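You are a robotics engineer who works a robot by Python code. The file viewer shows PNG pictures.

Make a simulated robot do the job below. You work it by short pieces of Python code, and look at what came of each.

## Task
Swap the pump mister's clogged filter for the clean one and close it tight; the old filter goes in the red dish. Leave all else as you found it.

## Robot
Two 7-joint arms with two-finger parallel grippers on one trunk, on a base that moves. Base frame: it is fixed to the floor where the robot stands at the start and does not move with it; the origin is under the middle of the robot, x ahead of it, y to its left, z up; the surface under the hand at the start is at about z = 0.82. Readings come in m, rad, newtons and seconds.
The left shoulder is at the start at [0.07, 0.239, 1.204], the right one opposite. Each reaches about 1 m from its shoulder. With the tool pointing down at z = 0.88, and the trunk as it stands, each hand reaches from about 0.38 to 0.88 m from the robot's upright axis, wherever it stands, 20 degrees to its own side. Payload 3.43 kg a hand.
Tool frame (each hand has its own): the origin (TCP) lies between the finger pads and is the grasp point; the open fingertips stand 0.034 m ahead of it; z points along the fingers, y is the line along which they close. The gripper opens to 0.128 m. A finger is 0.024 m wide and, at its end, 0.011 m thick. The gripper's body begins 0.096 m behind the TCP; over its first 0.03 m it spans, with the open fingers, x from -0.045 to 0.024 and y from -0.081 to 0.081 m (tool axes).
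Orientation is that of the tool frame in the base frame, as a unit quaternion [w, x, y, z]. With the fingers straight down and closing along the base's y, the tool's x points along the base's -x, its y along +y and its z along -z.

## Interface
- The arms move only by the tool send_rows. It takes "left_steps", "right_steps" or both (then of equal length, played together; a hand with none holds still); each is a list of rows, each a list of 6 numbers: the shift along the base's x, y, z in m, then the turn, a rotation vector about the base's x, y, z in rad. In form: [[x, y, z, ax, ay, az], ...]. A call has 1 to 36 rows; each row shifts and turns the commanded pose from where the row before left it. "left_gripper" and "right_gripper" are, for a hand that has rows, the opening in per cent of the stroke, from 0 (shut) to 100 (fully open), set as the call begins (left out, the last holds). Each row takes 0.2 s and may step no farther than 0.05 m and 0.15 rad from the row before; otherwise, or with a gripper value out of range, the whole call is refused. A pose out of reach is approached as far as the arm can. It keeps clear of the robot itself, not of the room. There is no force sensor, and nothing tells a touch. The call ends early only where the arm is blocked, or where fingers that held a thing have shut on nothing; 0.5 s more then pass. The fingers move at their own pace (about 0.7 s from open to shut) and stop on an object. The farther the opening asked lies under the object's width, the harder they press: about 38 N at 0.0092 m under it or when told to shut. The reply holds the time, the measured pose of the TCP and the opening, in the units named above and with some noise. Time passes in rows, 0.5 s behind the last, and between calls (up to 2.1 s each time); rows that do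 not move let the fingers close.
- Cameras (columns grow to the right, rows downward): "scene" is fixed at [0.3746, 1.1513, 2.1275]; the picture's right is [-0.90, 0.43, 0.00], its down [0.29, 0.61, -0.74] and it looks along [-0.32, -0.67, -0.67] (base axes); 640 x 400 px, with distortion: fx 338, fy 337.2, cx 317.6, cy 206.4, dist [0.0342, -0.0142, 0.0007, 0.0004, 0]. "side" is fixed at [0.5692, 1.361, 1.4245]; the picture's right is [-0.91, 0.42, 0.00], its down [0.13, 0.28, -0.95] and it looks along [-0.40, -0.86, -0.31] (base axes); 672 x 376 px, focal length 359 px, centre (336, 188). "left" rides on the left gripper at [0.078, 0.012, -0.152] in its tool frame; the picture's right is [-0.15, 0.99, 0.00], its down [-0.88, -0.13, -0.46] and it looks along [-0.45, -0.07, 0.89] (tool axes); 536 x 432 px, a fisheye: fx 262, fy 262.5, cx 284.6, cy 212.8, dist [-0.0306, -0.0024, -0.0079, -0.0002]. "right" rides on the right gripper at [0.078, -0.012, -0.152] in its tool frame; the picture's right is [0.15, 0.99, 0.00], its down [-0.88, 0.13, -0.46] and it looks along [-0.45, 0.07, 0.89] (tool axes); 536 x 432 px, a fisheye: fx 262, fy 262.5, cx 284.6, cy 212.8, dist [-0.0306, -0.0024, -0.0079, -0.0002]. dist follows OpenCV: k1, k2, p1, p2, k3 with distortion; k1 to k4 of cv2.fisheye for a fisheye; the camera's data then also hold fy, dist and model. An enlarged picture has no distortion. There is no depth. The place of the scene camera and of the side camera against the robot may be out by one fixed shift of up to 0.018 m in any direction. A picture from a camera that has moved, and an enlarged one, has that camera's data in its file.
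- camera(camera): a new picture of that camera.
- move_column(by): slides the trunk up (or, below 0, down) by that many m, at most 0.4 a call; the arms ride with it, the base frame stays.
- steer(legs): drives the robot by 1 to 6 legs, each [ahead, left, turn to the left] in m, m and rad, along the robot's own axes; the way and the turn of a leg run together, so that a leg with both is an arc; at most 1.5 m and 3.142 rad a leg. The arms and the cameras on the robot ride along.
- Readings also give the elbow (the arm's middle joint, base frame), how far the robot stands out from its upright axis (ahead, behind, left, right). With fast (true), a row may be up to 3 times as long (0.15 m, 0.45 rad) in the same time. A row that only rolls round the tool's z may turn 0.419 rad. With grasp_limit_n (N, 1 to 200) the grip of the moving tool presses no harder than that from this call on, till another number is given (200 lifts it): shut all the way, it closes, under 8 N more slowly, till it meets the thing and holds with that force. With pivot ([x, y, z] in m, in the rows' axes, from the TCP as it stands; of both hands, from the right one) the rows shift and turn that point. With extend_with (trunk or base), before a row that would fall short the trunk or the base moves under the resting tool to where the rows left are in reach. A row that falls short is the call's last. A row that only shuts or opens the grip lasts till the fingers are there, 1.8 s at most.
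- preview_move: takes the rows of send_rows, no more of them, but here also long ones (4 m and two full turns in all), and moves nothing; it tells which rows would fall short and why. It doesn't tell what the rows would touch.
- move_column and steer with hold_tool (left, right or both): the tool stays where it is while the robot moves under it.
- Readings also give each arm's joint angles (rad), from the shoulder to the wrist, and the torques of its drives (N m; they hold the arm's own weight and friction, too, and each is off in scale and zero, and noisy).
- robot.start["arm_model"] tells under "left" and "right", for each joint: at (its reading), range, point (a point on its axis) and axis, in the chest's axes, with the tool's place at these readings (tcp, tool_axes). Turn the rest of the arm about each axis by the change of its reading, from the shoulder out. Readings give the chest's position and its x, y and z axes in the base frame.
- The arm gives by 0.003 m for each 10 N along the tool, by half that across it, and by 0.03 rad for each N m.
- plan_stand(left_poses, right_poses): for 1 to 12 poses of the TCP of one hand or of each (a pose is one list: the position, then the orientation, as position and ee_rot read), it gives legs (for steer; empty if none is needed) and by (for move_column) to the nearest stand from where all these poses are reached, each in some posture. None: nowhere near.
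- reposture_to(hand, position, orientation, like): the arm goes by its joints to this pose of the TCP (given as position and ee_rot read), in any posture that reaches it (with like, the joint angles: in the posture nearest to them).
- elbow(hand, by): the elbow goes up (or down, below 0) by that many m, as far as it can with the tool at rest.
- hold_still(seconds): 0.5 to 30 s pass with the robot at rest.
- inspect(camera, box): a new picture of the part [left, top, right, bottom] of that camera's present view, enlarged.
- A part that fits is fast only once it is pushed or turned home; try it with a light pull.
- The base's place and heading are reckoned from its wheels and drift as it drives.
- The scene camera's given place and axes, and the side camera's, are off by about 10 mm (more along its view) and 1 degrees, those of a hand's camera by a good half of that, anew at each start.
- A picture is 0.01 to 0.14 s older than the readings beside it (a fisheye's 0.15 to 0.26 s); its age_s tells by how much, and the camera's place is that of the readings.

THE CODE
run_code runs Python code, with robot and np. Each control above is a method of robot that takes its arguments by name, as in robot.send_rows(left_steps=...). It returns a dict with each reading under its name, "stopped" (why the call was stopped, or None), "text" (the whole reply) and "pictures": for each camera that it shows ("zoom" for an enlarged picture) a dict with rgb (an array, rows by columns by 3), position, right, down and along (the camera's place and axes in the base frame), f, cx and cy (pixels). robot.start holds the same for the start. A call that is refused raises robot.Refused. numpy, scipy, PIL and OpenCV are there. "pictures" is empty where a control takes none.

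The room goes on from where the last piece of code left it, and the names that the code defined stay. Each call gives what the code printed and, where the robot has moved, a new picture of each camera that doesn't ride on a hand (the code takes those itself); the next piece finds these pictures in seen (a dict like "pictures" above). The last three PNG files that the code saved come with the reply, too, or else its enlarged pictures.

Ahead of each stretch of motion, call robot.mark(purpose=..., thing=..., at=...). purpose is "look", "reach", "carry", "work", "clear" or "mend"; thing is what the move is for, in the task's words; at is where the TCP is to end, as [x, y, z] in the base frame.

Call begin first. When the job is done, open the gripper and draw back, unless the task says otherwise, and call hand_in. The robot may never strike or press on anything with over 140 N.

Request:
begin()

```text
The code runs in /workdir/runs/start0.
time: 0.0
left_position: [0.6934, -0.0042, 1.0951]
left_ee_rot: [-0.001, 0.0, 1.0, 0.001]
left_opening: 0.128
left_joint angles: [1.82, 0.143, -1.655, 1.168, -1.326, 1.623, -2.121]
left_joint torques: [28.95, 4.43, 8.45, -4.29, -0.47, 0.23, -0.27]
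left_elbow: [0.4859, 0.2684, 1.3085]
right_position: [0.3751, -0.4722, 1.1263]
right_ee_rot: [-0.001, 0.001, 1.0, 0.0]
right_opening: 0.1279
right_joint angles: [1.372, 1.473, -0.831, 2.208, -1.246, 2.011, -2.34]
right_joint torques: [9.68, 3.32, 7.59, -2.05, 0.04, 0.0, 0.07]
right_elbow: [0.137, -0.6608, 1.2163]
trunk travel left (down, up): [-0.684, 0.256]
robot x, y, heading: [0.0007, -0.0021, 0.002]
stands out: [0.747, 0.299, 0.341, 0.743]
chest position: [0.0043, -0.0023, 1.2043]
chest axes: [[1.0, 0.0, -0.0037], [0.0, 1.0, 0.002], [0.0037, -0.002, 1.0]]
at 0 s; pictures: scene, side
```

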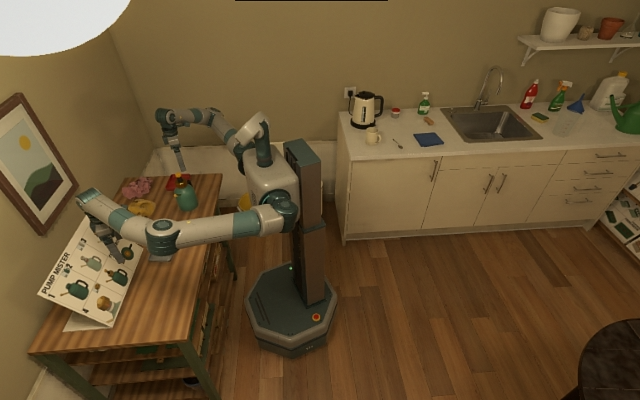

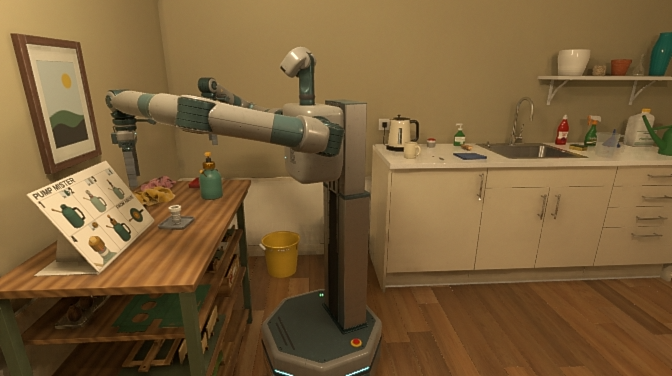

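```python
from PIL import Image
import cv2
def save(p,name,scale=1):
    im=Image.fromarray(p['rgb'])
    if scale!=1: im=im.resize((int(im.width*scale),int(im.height*scale)),Image.LANCZOS)
    im.save(name)
r=robot.inspect(camera='side',box=[20,150,170,285]); save(r['pictures']['zoom'],'a.png'); print(r['text']); print({k:v for k,v in r['pictures']['zoom'].items() if k!='rgb'}, r['pictures']['zoom']['rgb'].shape)
r=robot.camera(camera='left'); L0=r['pictures']['left']; save(L0,'b.png',2)
r=robot.camera(camera='right'); R0=r['pictures']['right'];save(R0,'c.png',2)
print({k:v for k,v in R0.items() if k!='rgb'})
print(robot.start.keys())
print(robot.start['arm_model'])
```

```text
2.79 times; it has an f, cx and cy of its own
{'position': array([0.5692, 1.361 , 1.4245]), 'right': array([-0.9087,  0.4174,  0.    ]), 'down': array([ 0.1293,  0.2815, -0.9508]), 'along': array([-0.3969, -0.864 , -0.3098]), 'f': 1000.3, 'cx': 935.8, 'cy': 105.8, 'age_s': 0.111} (376, 672, 3)
{'position': array([ 0.2976, -0.4838,  1.2804]), 'right': array([-0.1467,  0.9892,  0.001 ]), 'down': array([0.8815, 0.1303, 0.4539]), 'along': array([ 0.4488,  0.0675, -0.891 ]), 'f': 262.0, 'cx': 284.6, 'cy': 212.8, 'fy': 262.5, 'dist': array([-0.0306, -0.0024, -0.0079, -0.0002]), 'model': 'fisheye', 'age_s': 0.251}
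dict_keys(['stopped', 'text', 'time', 'left_position', 'left_ee_rot', 'left_opening', 'left_joint angles', 'left_joint torques', 'left_elbow', 'right_position', 'right_ee_rot', 'right_opening', 'right_joint angles', 'right_joint torques', 'right_elbow', 'trunk travel left (down, up)', 'robot x, y, heading', 'stands out', 'chest position', 'chest axes', 'pictures', 'arm_model'])
{'left': {'at': [1.82055, 0.14224, -1.65387, 1.1671, -1.3268, 1.62298, -2.12005], 'range': [[-1.15192, 2.96706], [-0.40143, 2.56563], [-2.56563, 2.56563], [0.03491, 2.51327], [-2.86234, 2.86234], [-2.00713, 2.00713], [-3.00197, 3.00197]], 'point': [[0.0656, 0.1657, 0.0003], [0.0656, 0.2418, 0.0001], [0.1888, 0.2601, 0.032], [0.4813, 0.2706, 0.1049], [0.5642, 0.1958, 0.1192], [0.6835, 0.0009, 0.1324], [0.6838, 0.0007, 0.0774]], 'axis': [[0.0, -1.0, 0.002], [-0.2508, 0.0019, 0.968], [-0.9583, -0.1423, -0.248], [0.2385, 0.0803, -0.9678], [-0.5213, 0.8514, -0.0579], [0.8527, 0.5224, 0.0038], [-0.0062, 0.0029, 1.0]], 'slides': [False, False, False, False, False, False, False], 'tcp': [0.6849, 0.0002, -0.1036], 'tool_axes': [[-1.0, -0.0003, -0.0062], [-0.0003, 1.0, -0.0029], [0.0062, -0.0029, -1.0]]}, 'right': {'at': [1.37235, 1.47323, -0.8306, 2.20802, -1.24529, 2.01027, -2.34118], 'range': [[-1.15192, 2.96706], [-0.40143, 2.56563], [-2.56563, 2.56563], [0.03491, 2.51327], [-2.86234, 2.86234], [-2.00713, 2.00713], [-3.00197, 3.00197]], 'point': [[0.0656, -0.1609, 0.0009], [0.0656, -0.2371, 0.0011], [0.0779, -0.365, -0.0011], [0.1343, -0.6611, 0.0108], [0.2209, -0.6157, 0.0665], [0.3646, -0.4667, 0.1643], [0.3649, -0.4669, 0.1093]], 'axis': [[0.0, -1.0, 0.002], [-0.1936, -0.0019, -0.9811], [0.0955, -0.9953, -0.0169], [-0.5156, -0.064, 0.8544], [0.6275, 0.6508, 0.4274], [-0.7177, 0.6964, -0.0067], [0.0063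, -0.0032, -1.0]], 'slides': [False, False, False, False, False, False, False], 'tcp': [0.366, -0.4674, -0.0717], 'tool_axes': [[-1.0, 0.0, -0.0063], [0.0, 1.0, -0.0032], [0.0063, -0.0032, -1.0]]}}
at 0 s; pictures: a.png, b.png, c.png
```

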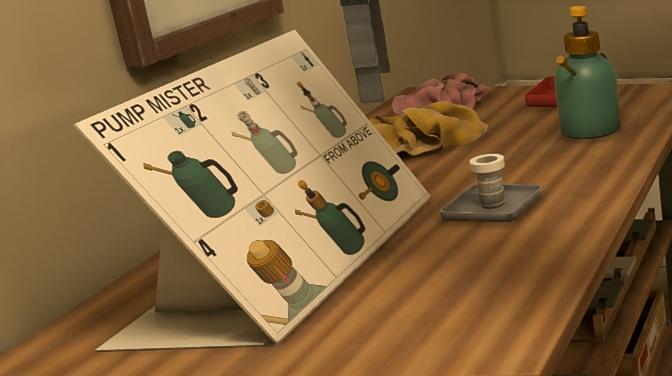

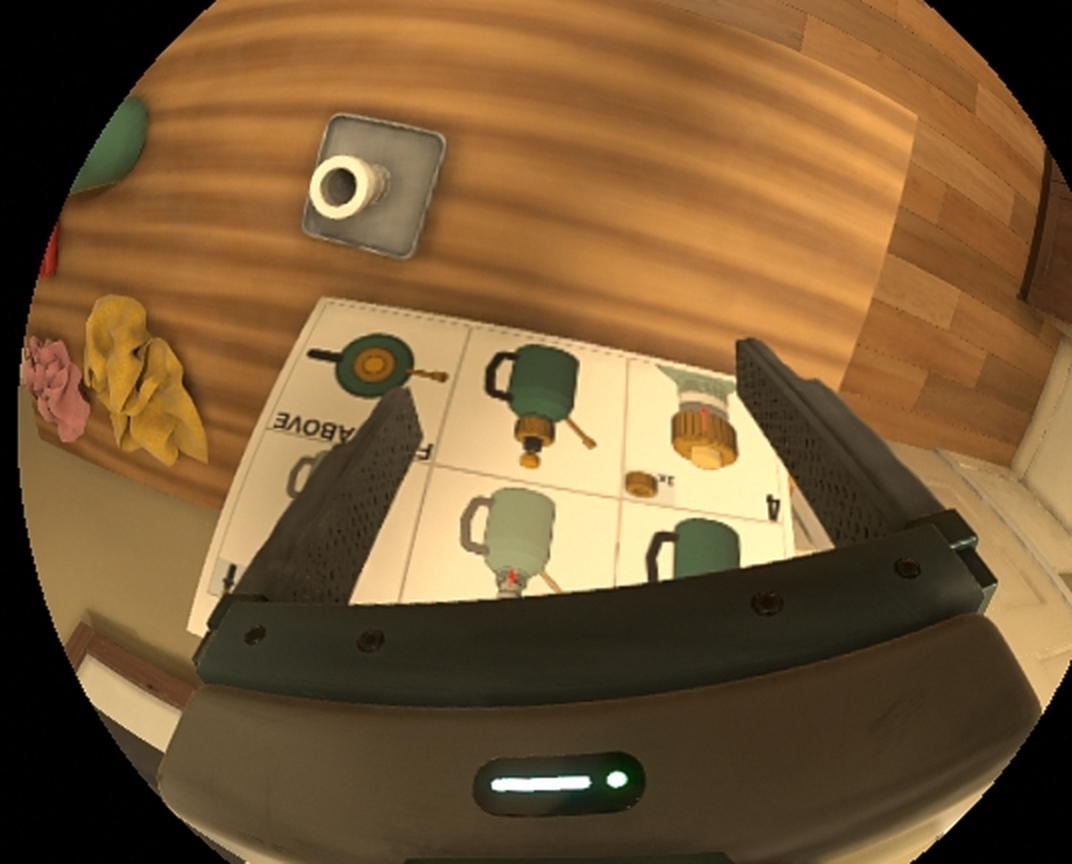

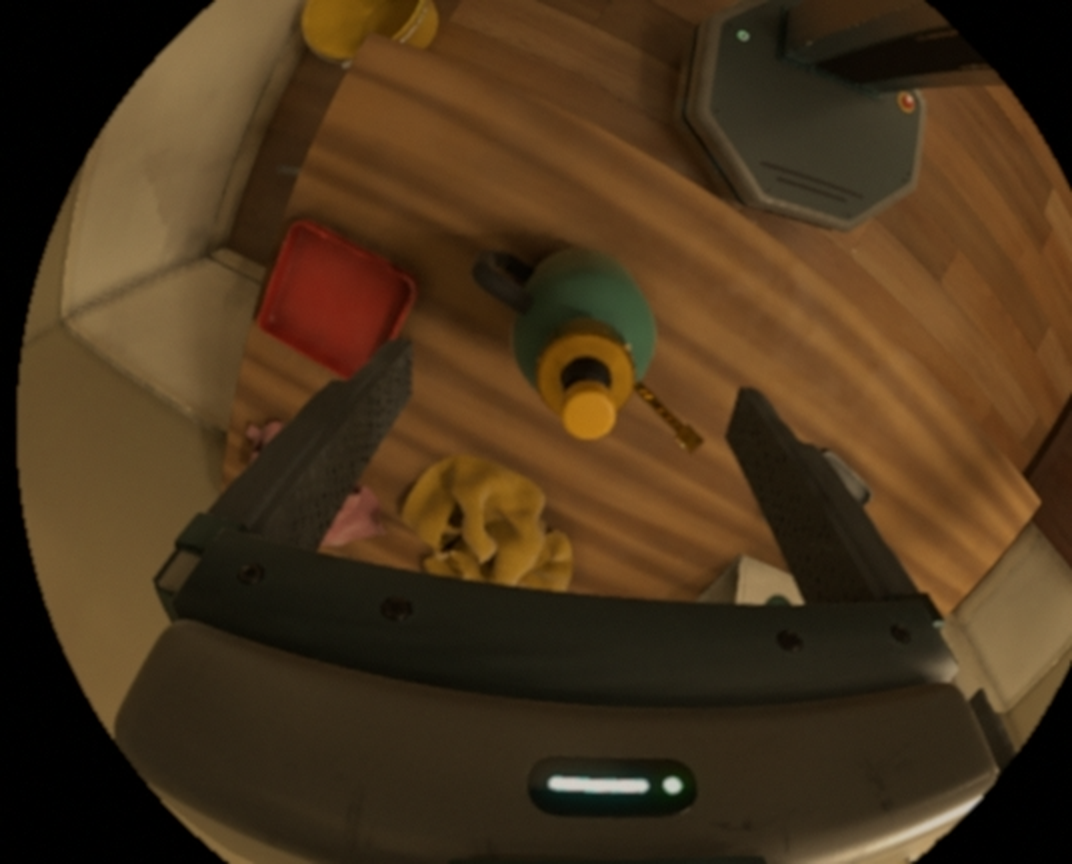

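```python
def zoom(cam,box,name,scale=1):
    r=robot.inspect(camera=cam,box=box); p=r['pictures']['zoom']; save(p,name,scale); print(r['text']); return p
p=zoom('side',[50,160,150,220],'a.png',2)
p=zoom('side',[60,205,160,275],'b.png',2)
p=zoom('scene',[35,215,145,330],'c.png',2)
```

```text
6.27 times; it has an f, cx and cy of its own
5.37 times; it has an f, cx and cy of its own
3.48 times; it has an f, cx and cy of its own
at 0 s; pictures: a.png, b.png, c.png
```

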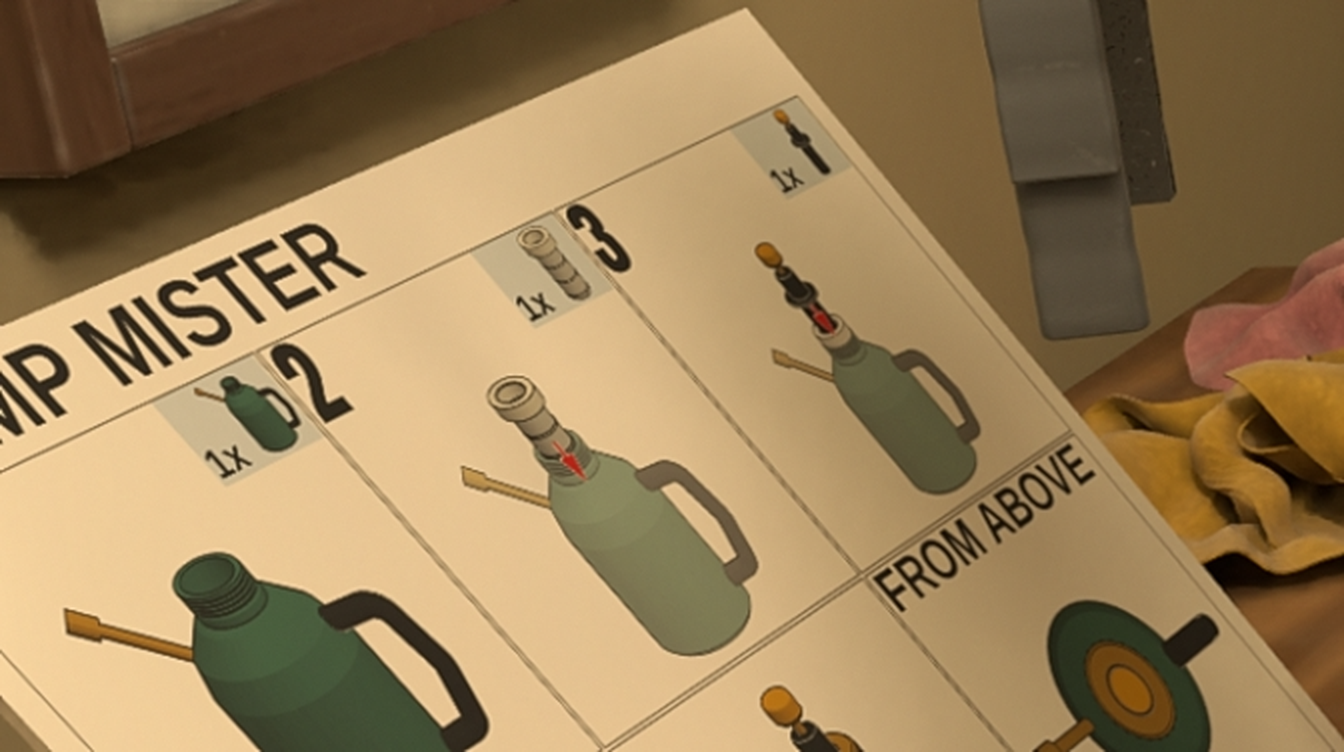

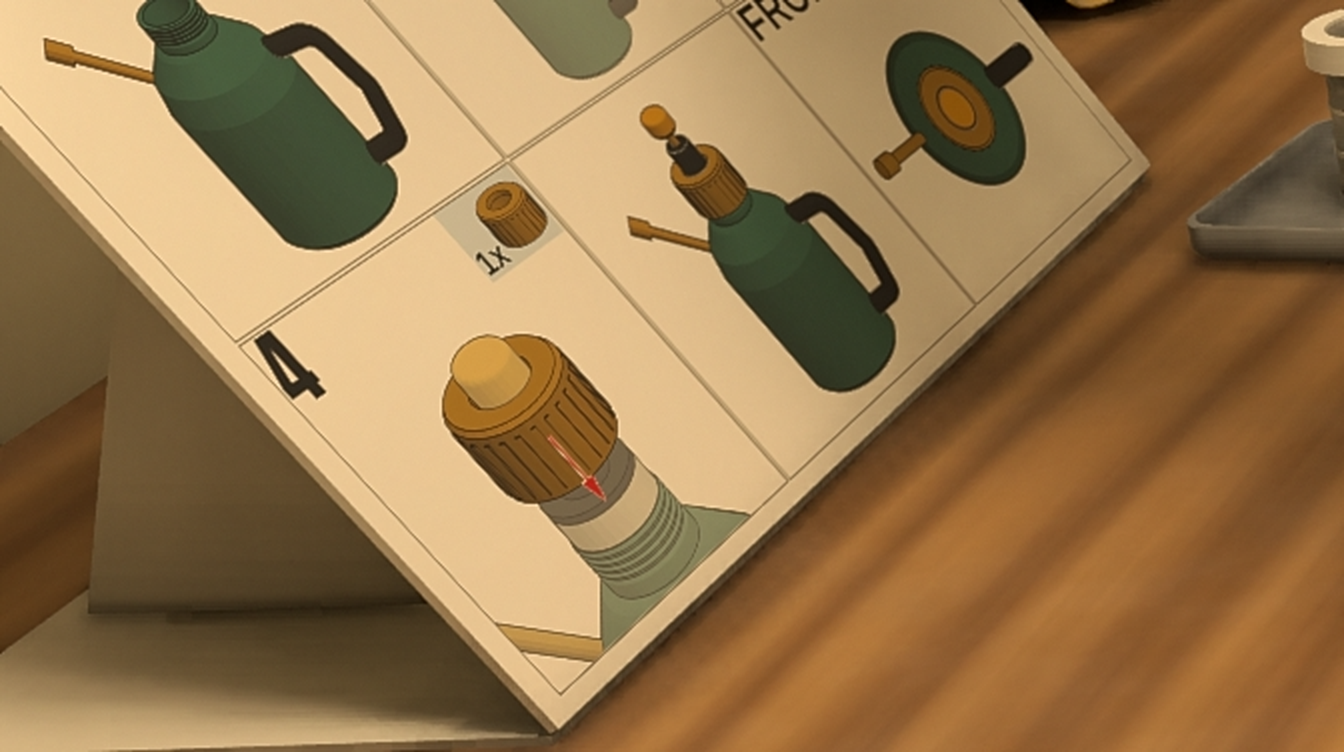

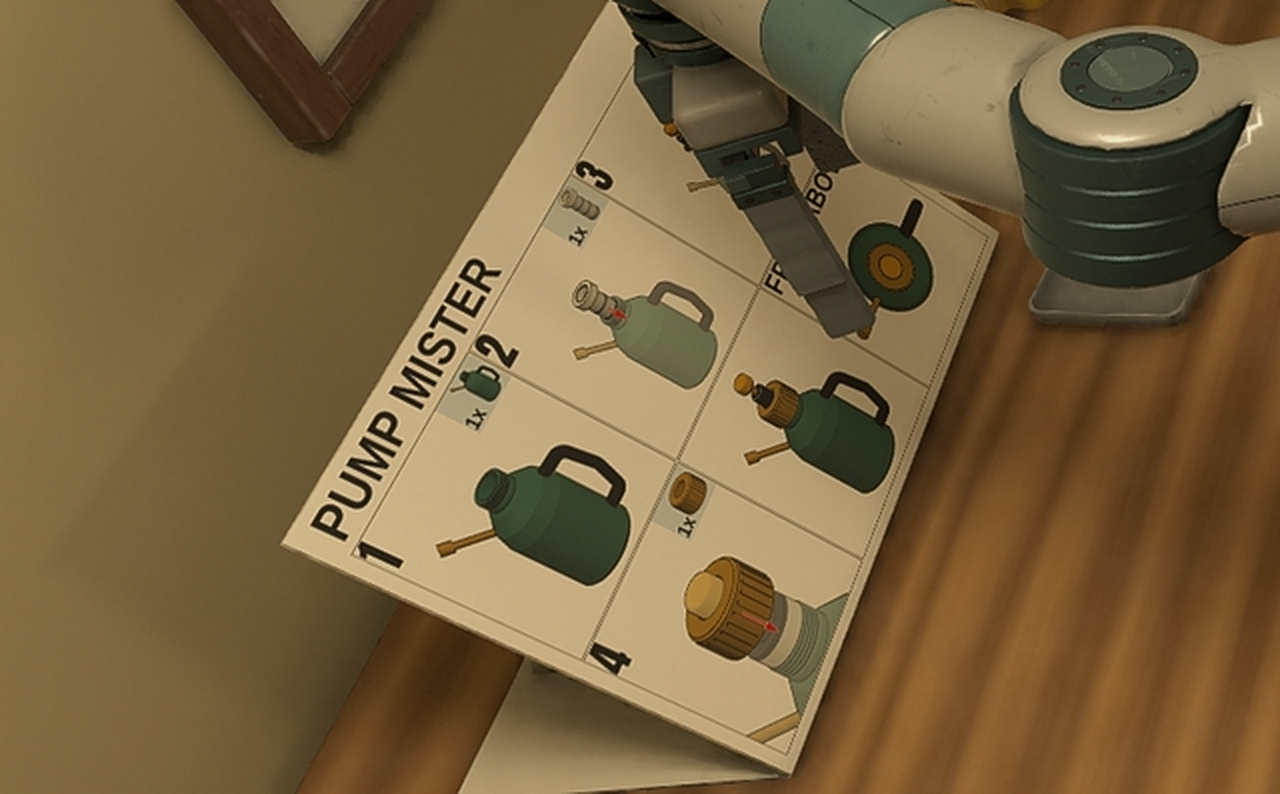

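```python
Zs_m=zoom('side',[180,145,240,205],'a.png',2)
Zs_f=zoom('side',[150,195,200,235],'b.png',2)
Zc_m=zoom('scene',[155,160,215,220],'c.png',2)
```

```text
6.27 times; it has an f, cx and cy of its own
9.40 times; it has an f, cx and cy of its own
6.62 times; it has an f, cx and cy of its own
at 0 s; pictures: a.png, b.png, c.png
```

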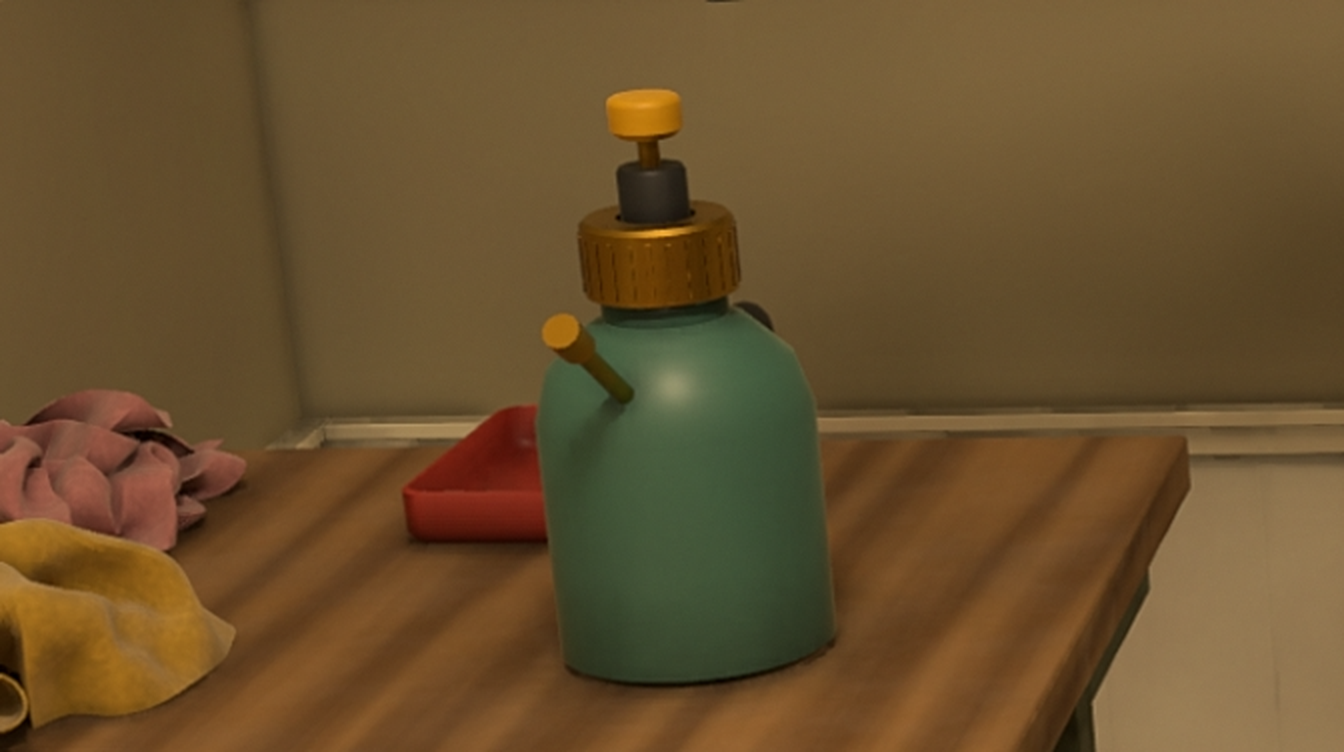

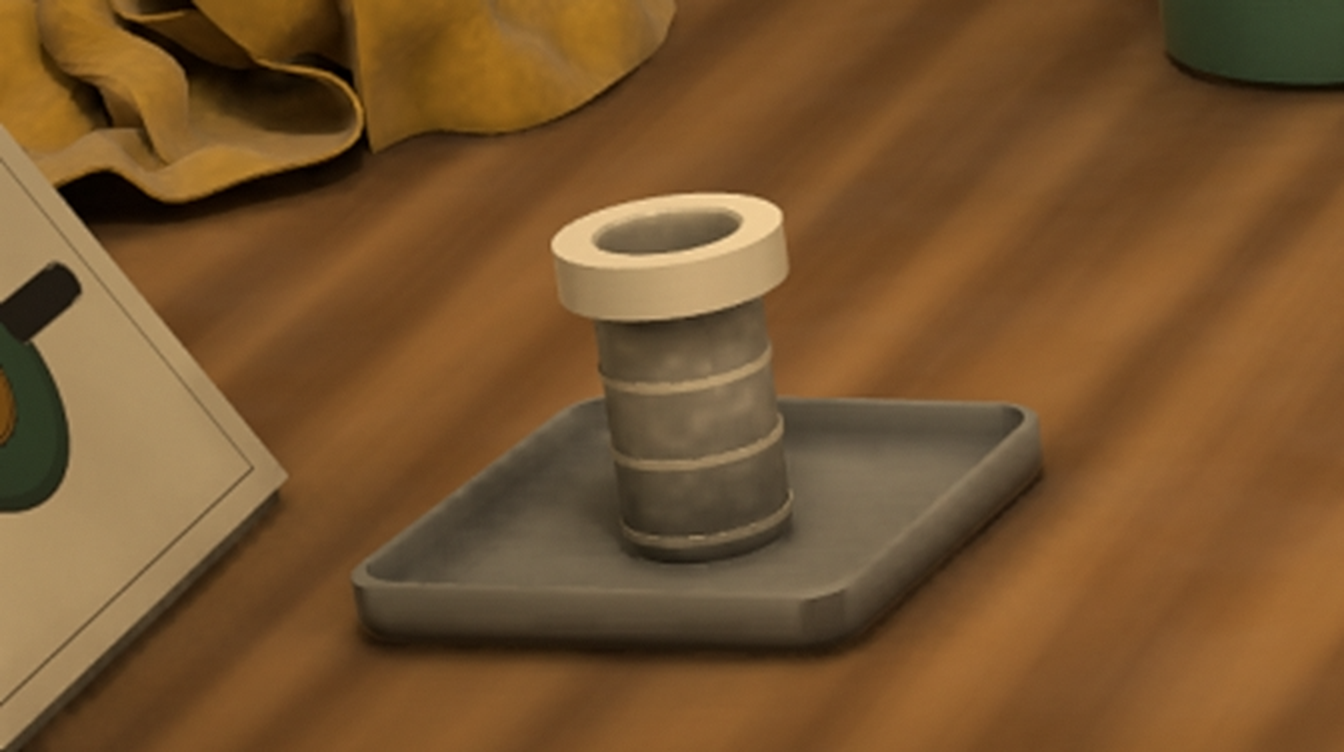

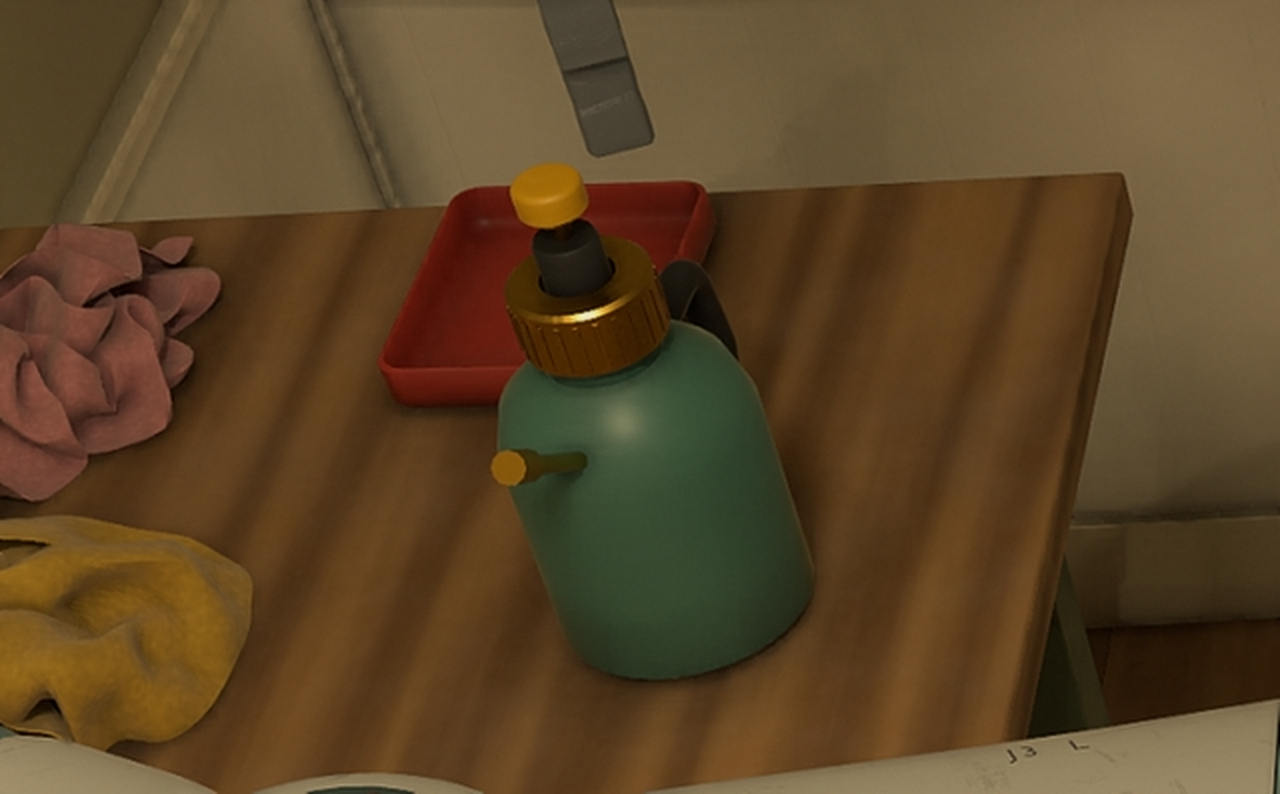

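```python
Zr_m=zoom('right',[225,110,365,235],'a.png',2)
Zl_f=zoom('left',[135,45,235,140],'b.png',2)
Zr_d=zoom('right',[110,90,230,210],'c.png',2)
for p in (Zr_m,Zl_f,Zr_d,Zs_m,Zc_m): print({k:v for k,v in p.items() if k!='rgb'},p['rgb'].shape)
```

```text
3.50 times; it has an f, cx and cy of its own
3.31 times; it has an f, cx and cy of its own
2.95 times; it has an f, cx and cy of its own
{'position': array([ 0.2976, -0.4838,  1.2804]), 'right': array([-0.1467,  0.9892,  0.001 ]), 'down': array([0.8815, 0.1303, 0.4539]), 'along': array([ 0.4488,  0.0675, -0.891 ]), 'f': 917.0, 'cx': 225.6, 'cy': 425.3, 'age_s': 0.251} (536, 536, 3)
{'position': array([0.6147, 0.0075, 1.247 ]), 'right': array([ 1.475e-01,  9.891e-01, -2.000e-04]), 'down': array([ 0.8811, -0.1313,  0.4545]), 'along': array([ 0.4495, -0.0672, -0.8908]), 'f': 867.6, 'cx': 705.0, 'cy': 786.9, 'age_s': 0.19} (536, 536, 3)
{'position': array([ 0.2976, -0.4838,  1.2804]), 'right': array([-0.1467,  0.9892,  0.001 ]), 'down': array([0.8815, 0.1303, 0.4539]), 'along': array([ 0.4488,  0.0675, -0.891 ]), 'f': 773.7, 'cx': 699.7, 'cy': 517.7, 'age_s': 0.251} (536, 536, 3)
{'position': array([0.5692, 1.361 , 1.4245]), 'right': array([-0.9087,  0.4174,  0.    ]), 'down': array([ 0.1293,  0.2815, -0.9508]), 'along': array([-0.3969, -0.864 , -0.3098]), 'f': 2250.6, 'cx': 1125.6, 'cy': 269.5, 'age_s': 0.111} (376, 672, 3)
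{'position': array([0.3746, 1.1513, 2.1275]), 'right': array([-0.9046,  0.4262,  0.    ]), 'down': array([ 0.2851,  0.6051, -0.7434]), 'along': array([-0.3168, -0.6725, -0.6689]), 'f': 2237.4, 'cx': 1193.3, 'cy': 307.1, 'age_s': 0.102} (397, 640, 3)
at 0 s; pictures: a.png, b.png, c.png
```

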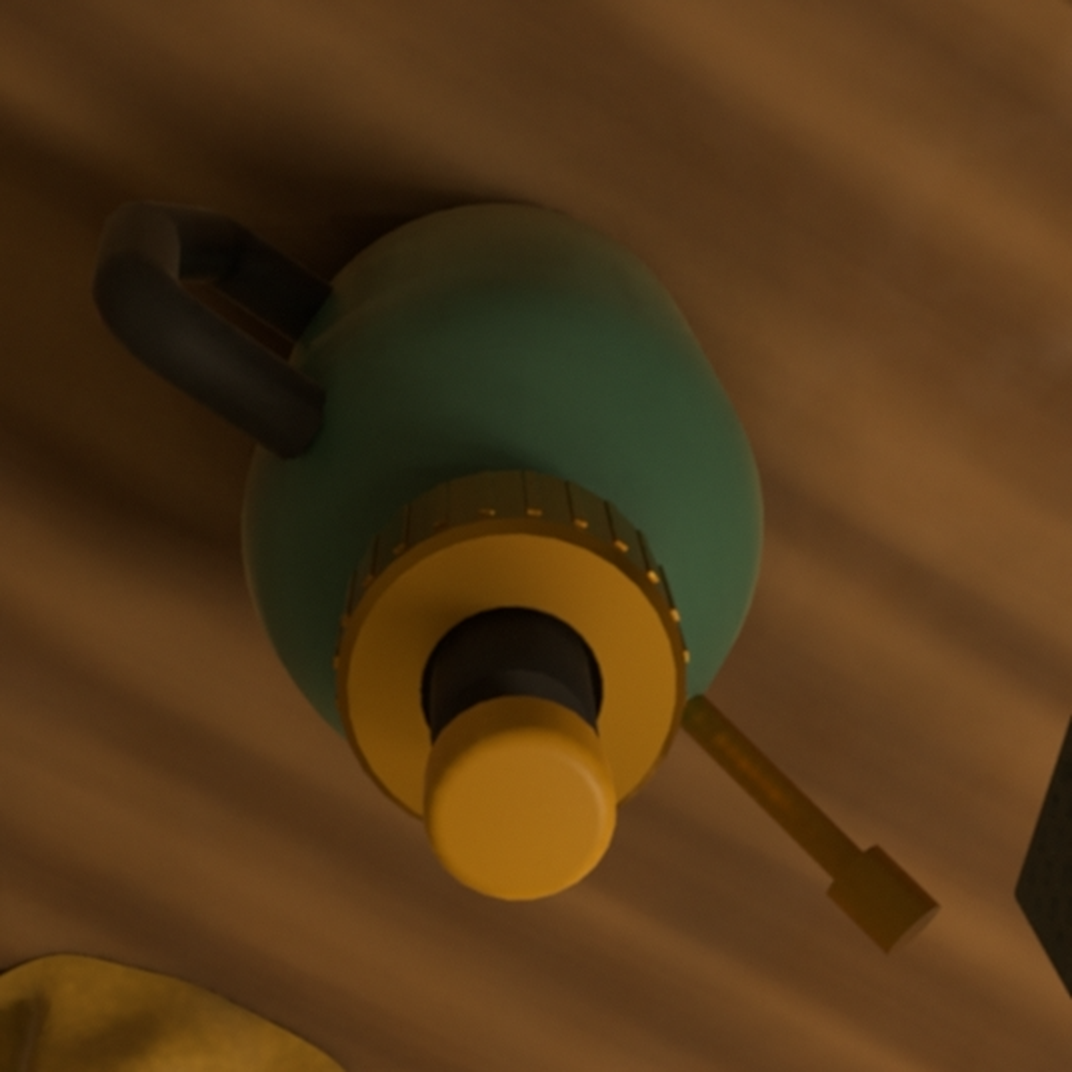

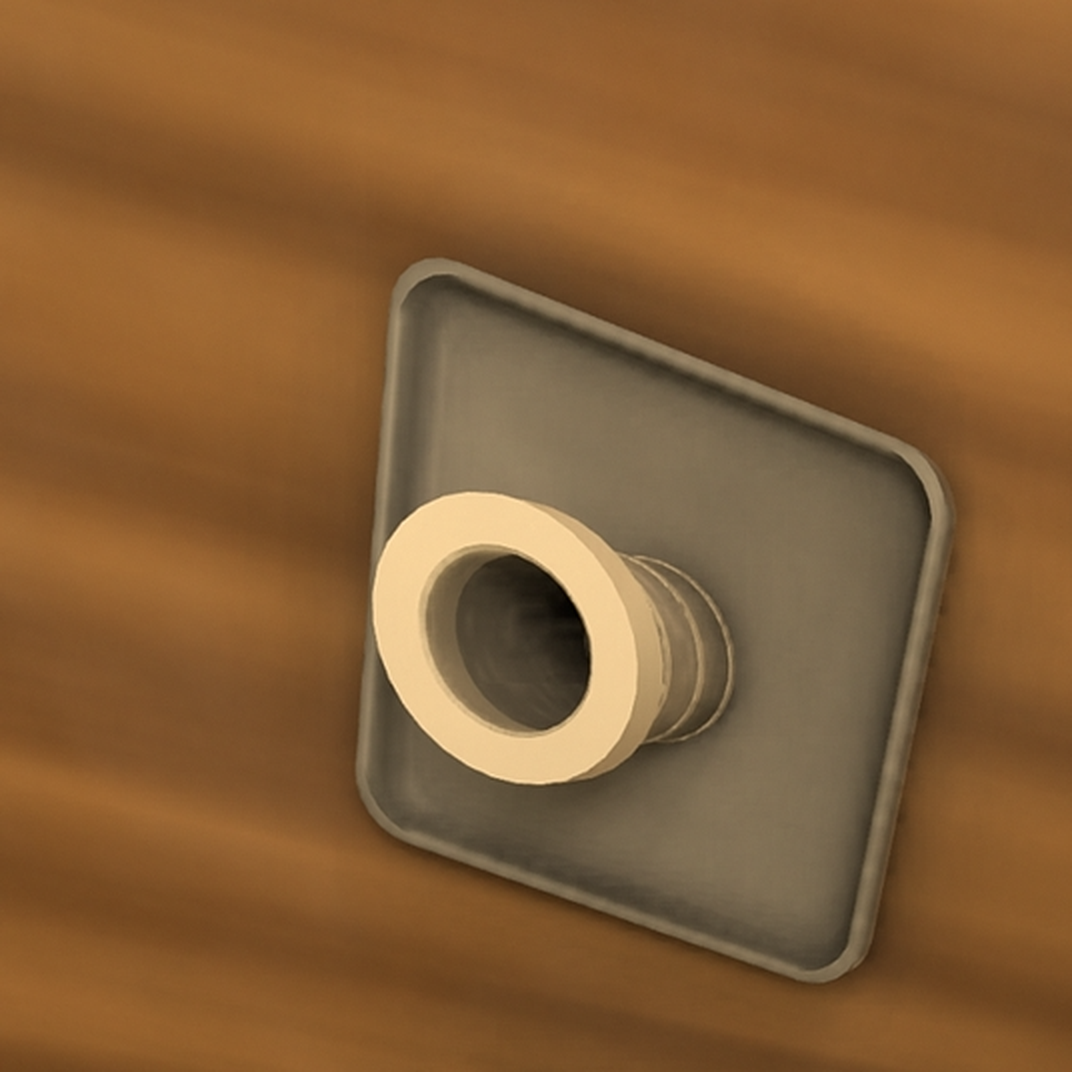

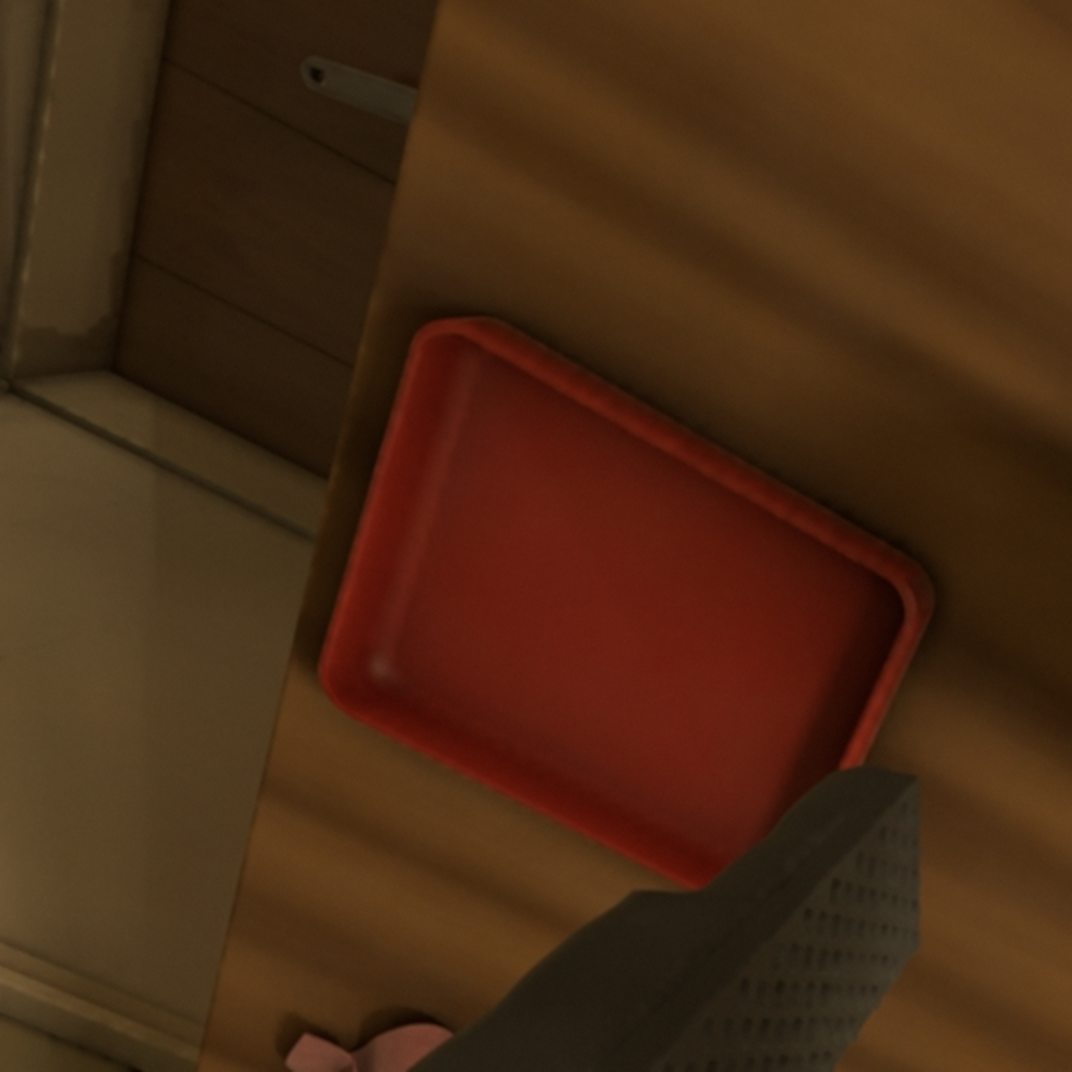

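```python
from scipy.spatial.transform import Rotation as Rot
np.set_printoptions(precision=4,suppress=True,linewidth=150)
def ray(p,u,v,s=1):
    u=(u+0.5)/s-0.5; v=(v+0.5)/s-0.5
    fx=p['f']; fy=p.get('fy',fx)
    if p.get('dist') is not None:
        K=np.array([[fx,0,p['cx']],[0,fy,p['cy']],[0,0,1]])
        pt=np.array([[[u,v]]],float)
        if p.get('model')=='fisheye': x,y=cv2.fisheye.undistortPoints(pt,K,np.array(p['dist']))[0,0]
        else: x,y=cv2.undistortPoints(pt,K,np.array(p['dist']))[0,0]
    else: x=(u-p['cx'])/fx; y=(v-p['cy'])/fy
    d=x*np.array(p['right'])+y*np.array(p['down'])+np.array(p['along'])
    return np.array(p['position']),d/np.linalg.norm(d)
def proj(p,X,s=1):
    X=np.atleast_2d(X)-np.array(p['position'])
    c=np.stack([X@p['right'],X@p['down'],X@p['along']],1)
    fx=p['f']; fy=p.get('fy',fx)
    if p.get('dist') is not None:
        K=np.array([[fx,0,p['cx']],[0,fy,p['cy']],[0,0,1]])
        if p.get('model')=='fisheye': uv=cv2.fisheye.projectPoints(c[None],np.zeros(3),np.zeros(3),K,np.array(p['dist']))[0][0]
        else: uv=cv2.projectPoints(c,np.zeros(3),np.zeros(3),K,np.array(p['dist']))[0][:,0]
    else: uv=np.stack([fx*c[:,0]/c[:,2]+p['cx'],fy*c[:,1]/c[:,2]+p['cy']],1)
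    return (uv+0.5)*s-0.5
def atz(r,z):
    o,d=r; return o+d*(z-o[2])/d[2]
def tri(*rs):
    A=np.zeros((3,3));b=np.zeros(3)
    for o,d in rs:
        M=np.eye(3)-np.outer(d,d);A+=M;b+=M@o
    X=np.linalg.solve(A,b)
    return X,[round(float(np.linalg.norm(np.cross(X-o,d))),4) for o,d in rs]
print('knob top',tri(ray(Zr_m,520,816,2),ray(Zs_m,643,97,2),ray(Zc_m,546,181,2)))
print('knob top',tri(ray(Zr_m,520,816,2),ray(Zs_m,643,97,2)))
print('knob top',tri(ray(Zr_m,520,816,2),ray(Zc_m,546,181,2)))
print('collar top',tri(ray(Zr_m,512,686,2),ray(Zs_m,657,216,2)),tri(ray(Zr_m,512,686,2),ray(Zc_m,578,276,2)))
print('nozzle tip',tri(ray(Zr_m,912,928,2),ray(Zs_m,560,332,2)),tri(ray(Zr_m,912,928,2),ray(Zc_m,508,467,2)))
print('filter top',tri(ray(Zl_f,505,638,2),ray(Zs_f,667,230,2)))
print('tray corner',tri(ray(Zl_f,850,965,2),ray(Zs_f,357,578,2)))
# check the fixed cameras against right fingertips
for sy in (1,-1):
  X=np.array([0.3751,-0.4722+sy*0.07,1.1263-0.034]); print(proj(Zc_m,X,2),proj(Zs_m,X,2))
print('table corner',tri(ray(R0,372,35,2),ray(Zs_m,1186,437,2)),tri(ray(R0,372,35,2),ray(Zc_m,1122,174,2)))
```

```text
knob top (array([ 0.4176, -0.4626,  1.0513]), [0.0116, 0.0064, 0.0131])
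knob top (array([ 0.4158, -0.4577,  1.044 ]), [0.0056, 0.0056])
knob top (array([ 0.4141, -0.4609,  1.0599]), [0.0111, 0.0111])
collar top (array([ 0.415 , -0.4577,  0.9967]), [0.0061, 0.0061]) (array([ 0.4139, -0.4604,  1.0134]), [0.0112, 0.0112])
nozzle tip (array([ 0.461 , -0.3717,  0.9761]), [0.006, 0.006]) (array([ 0.459 , -0.378 ,  0.9907]), [0.0111, 0.0111])
filter top (array([ 0.5895, -0.1483,  0.9001]), [0.0062, 0.0062])
tray corner (array([ 0.6574, -0.1246,  0.8395]), [0.0068, 0.0068])
[[680.2664 175.9504]] [[772.9826  -3.7599]]
[[622.2138  -8.5058]] [[726.8468 -64.977 ]]
table corner (array([ 0.1734, -0.6825,  0.8182]), [0.0064, 0.0064]) (array([ 0.1821, -0.6632,  0.861 ]), [0.003, 0.003])
at 0 s; pictures: none, as the robot has not moved
```

```python
Zs_r=zoom('side',[185,105,245,165],'a.png',2)
Zs_l=zoom('side',[105,135,165,195],'b.png',2)
Zc_l=zoom('scene',[85,215,145,275],'c.png',2)
```

```text
6.27 times; it has an f, cx and cy of its own
6.27 times; it has an f, cx and cy of its own
6.65 times; it has an f, cx and cy of its own
at 0 s; pictures: a.png, b.png, c.png
```

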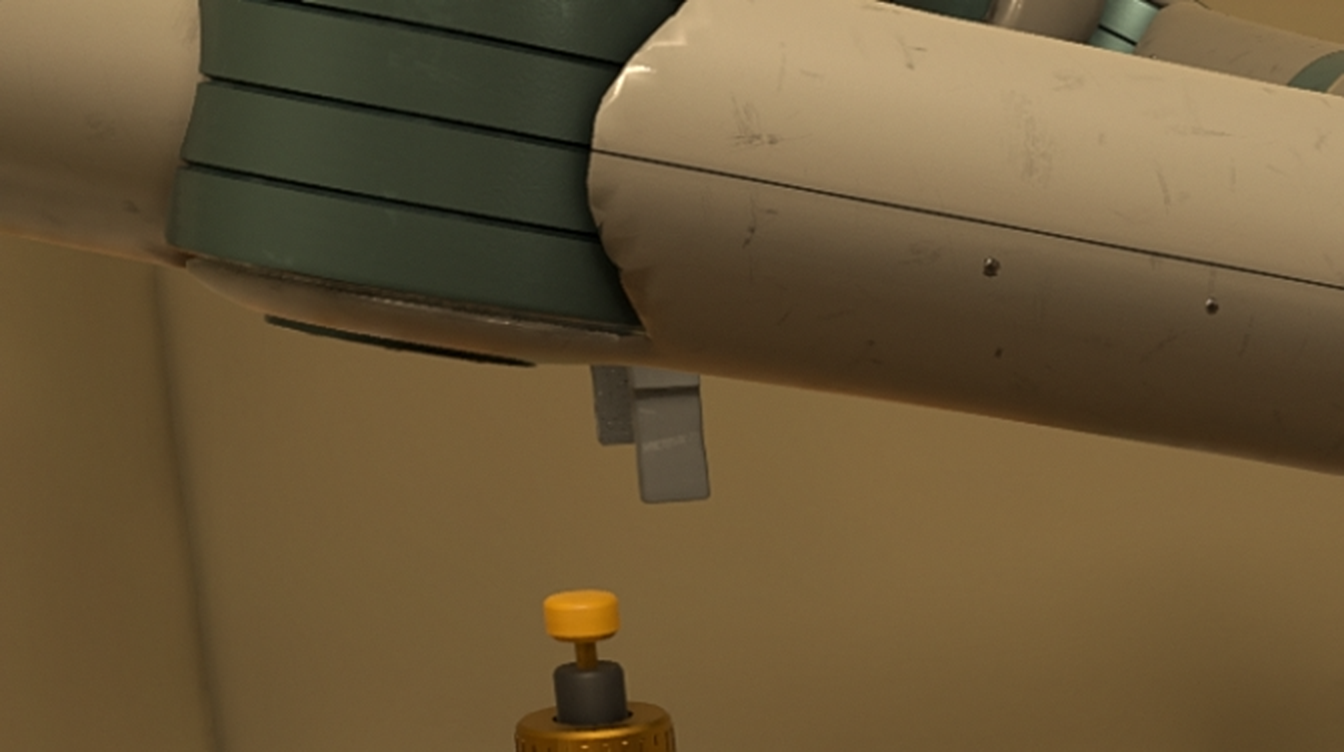

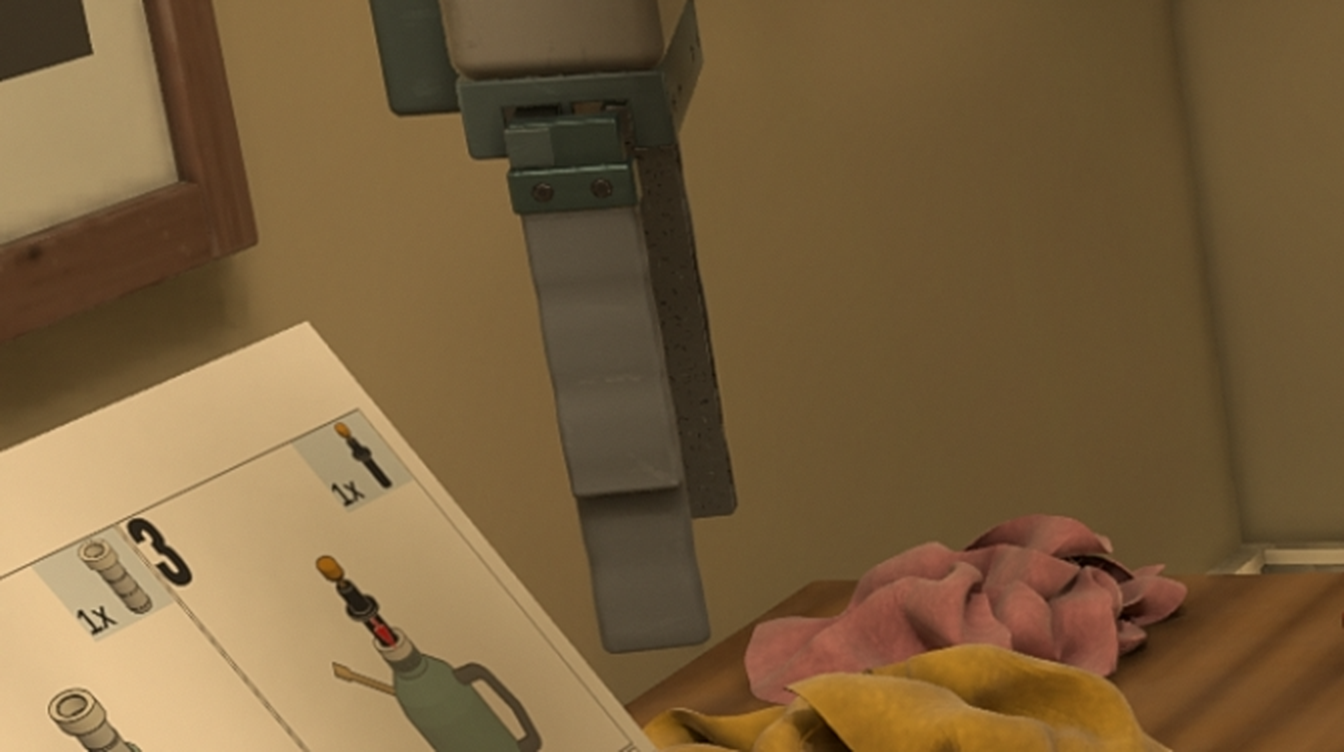

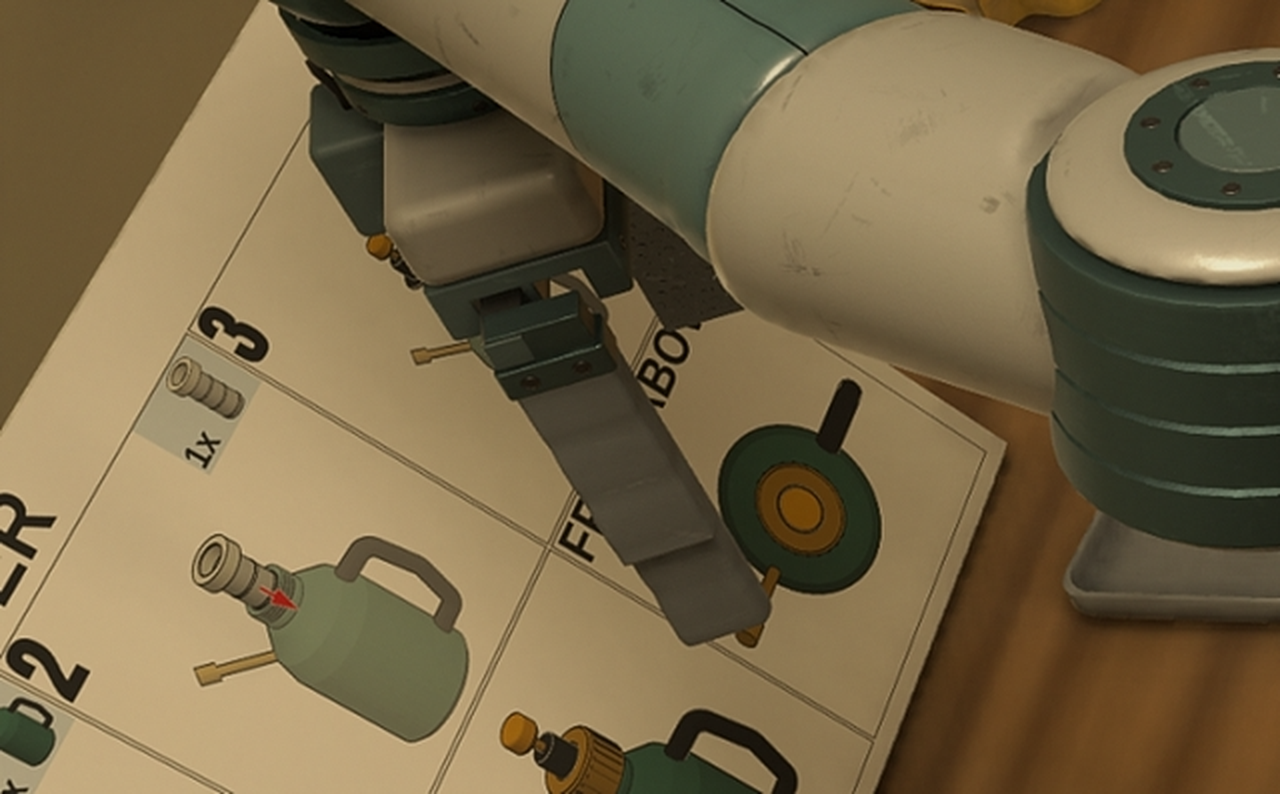

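```python
Zr_t=zoom('right',[170,110,410,290],'a.png',2.5)
Zl_t=zoom('left',[170,110,410,290],'b.png',2.5)
```

```text
1.92 times; it has an f, cx and cy of its own
1.92 times; it has an f, cx and cy of its own
at 0 s; pictures: a.png, b.png
```

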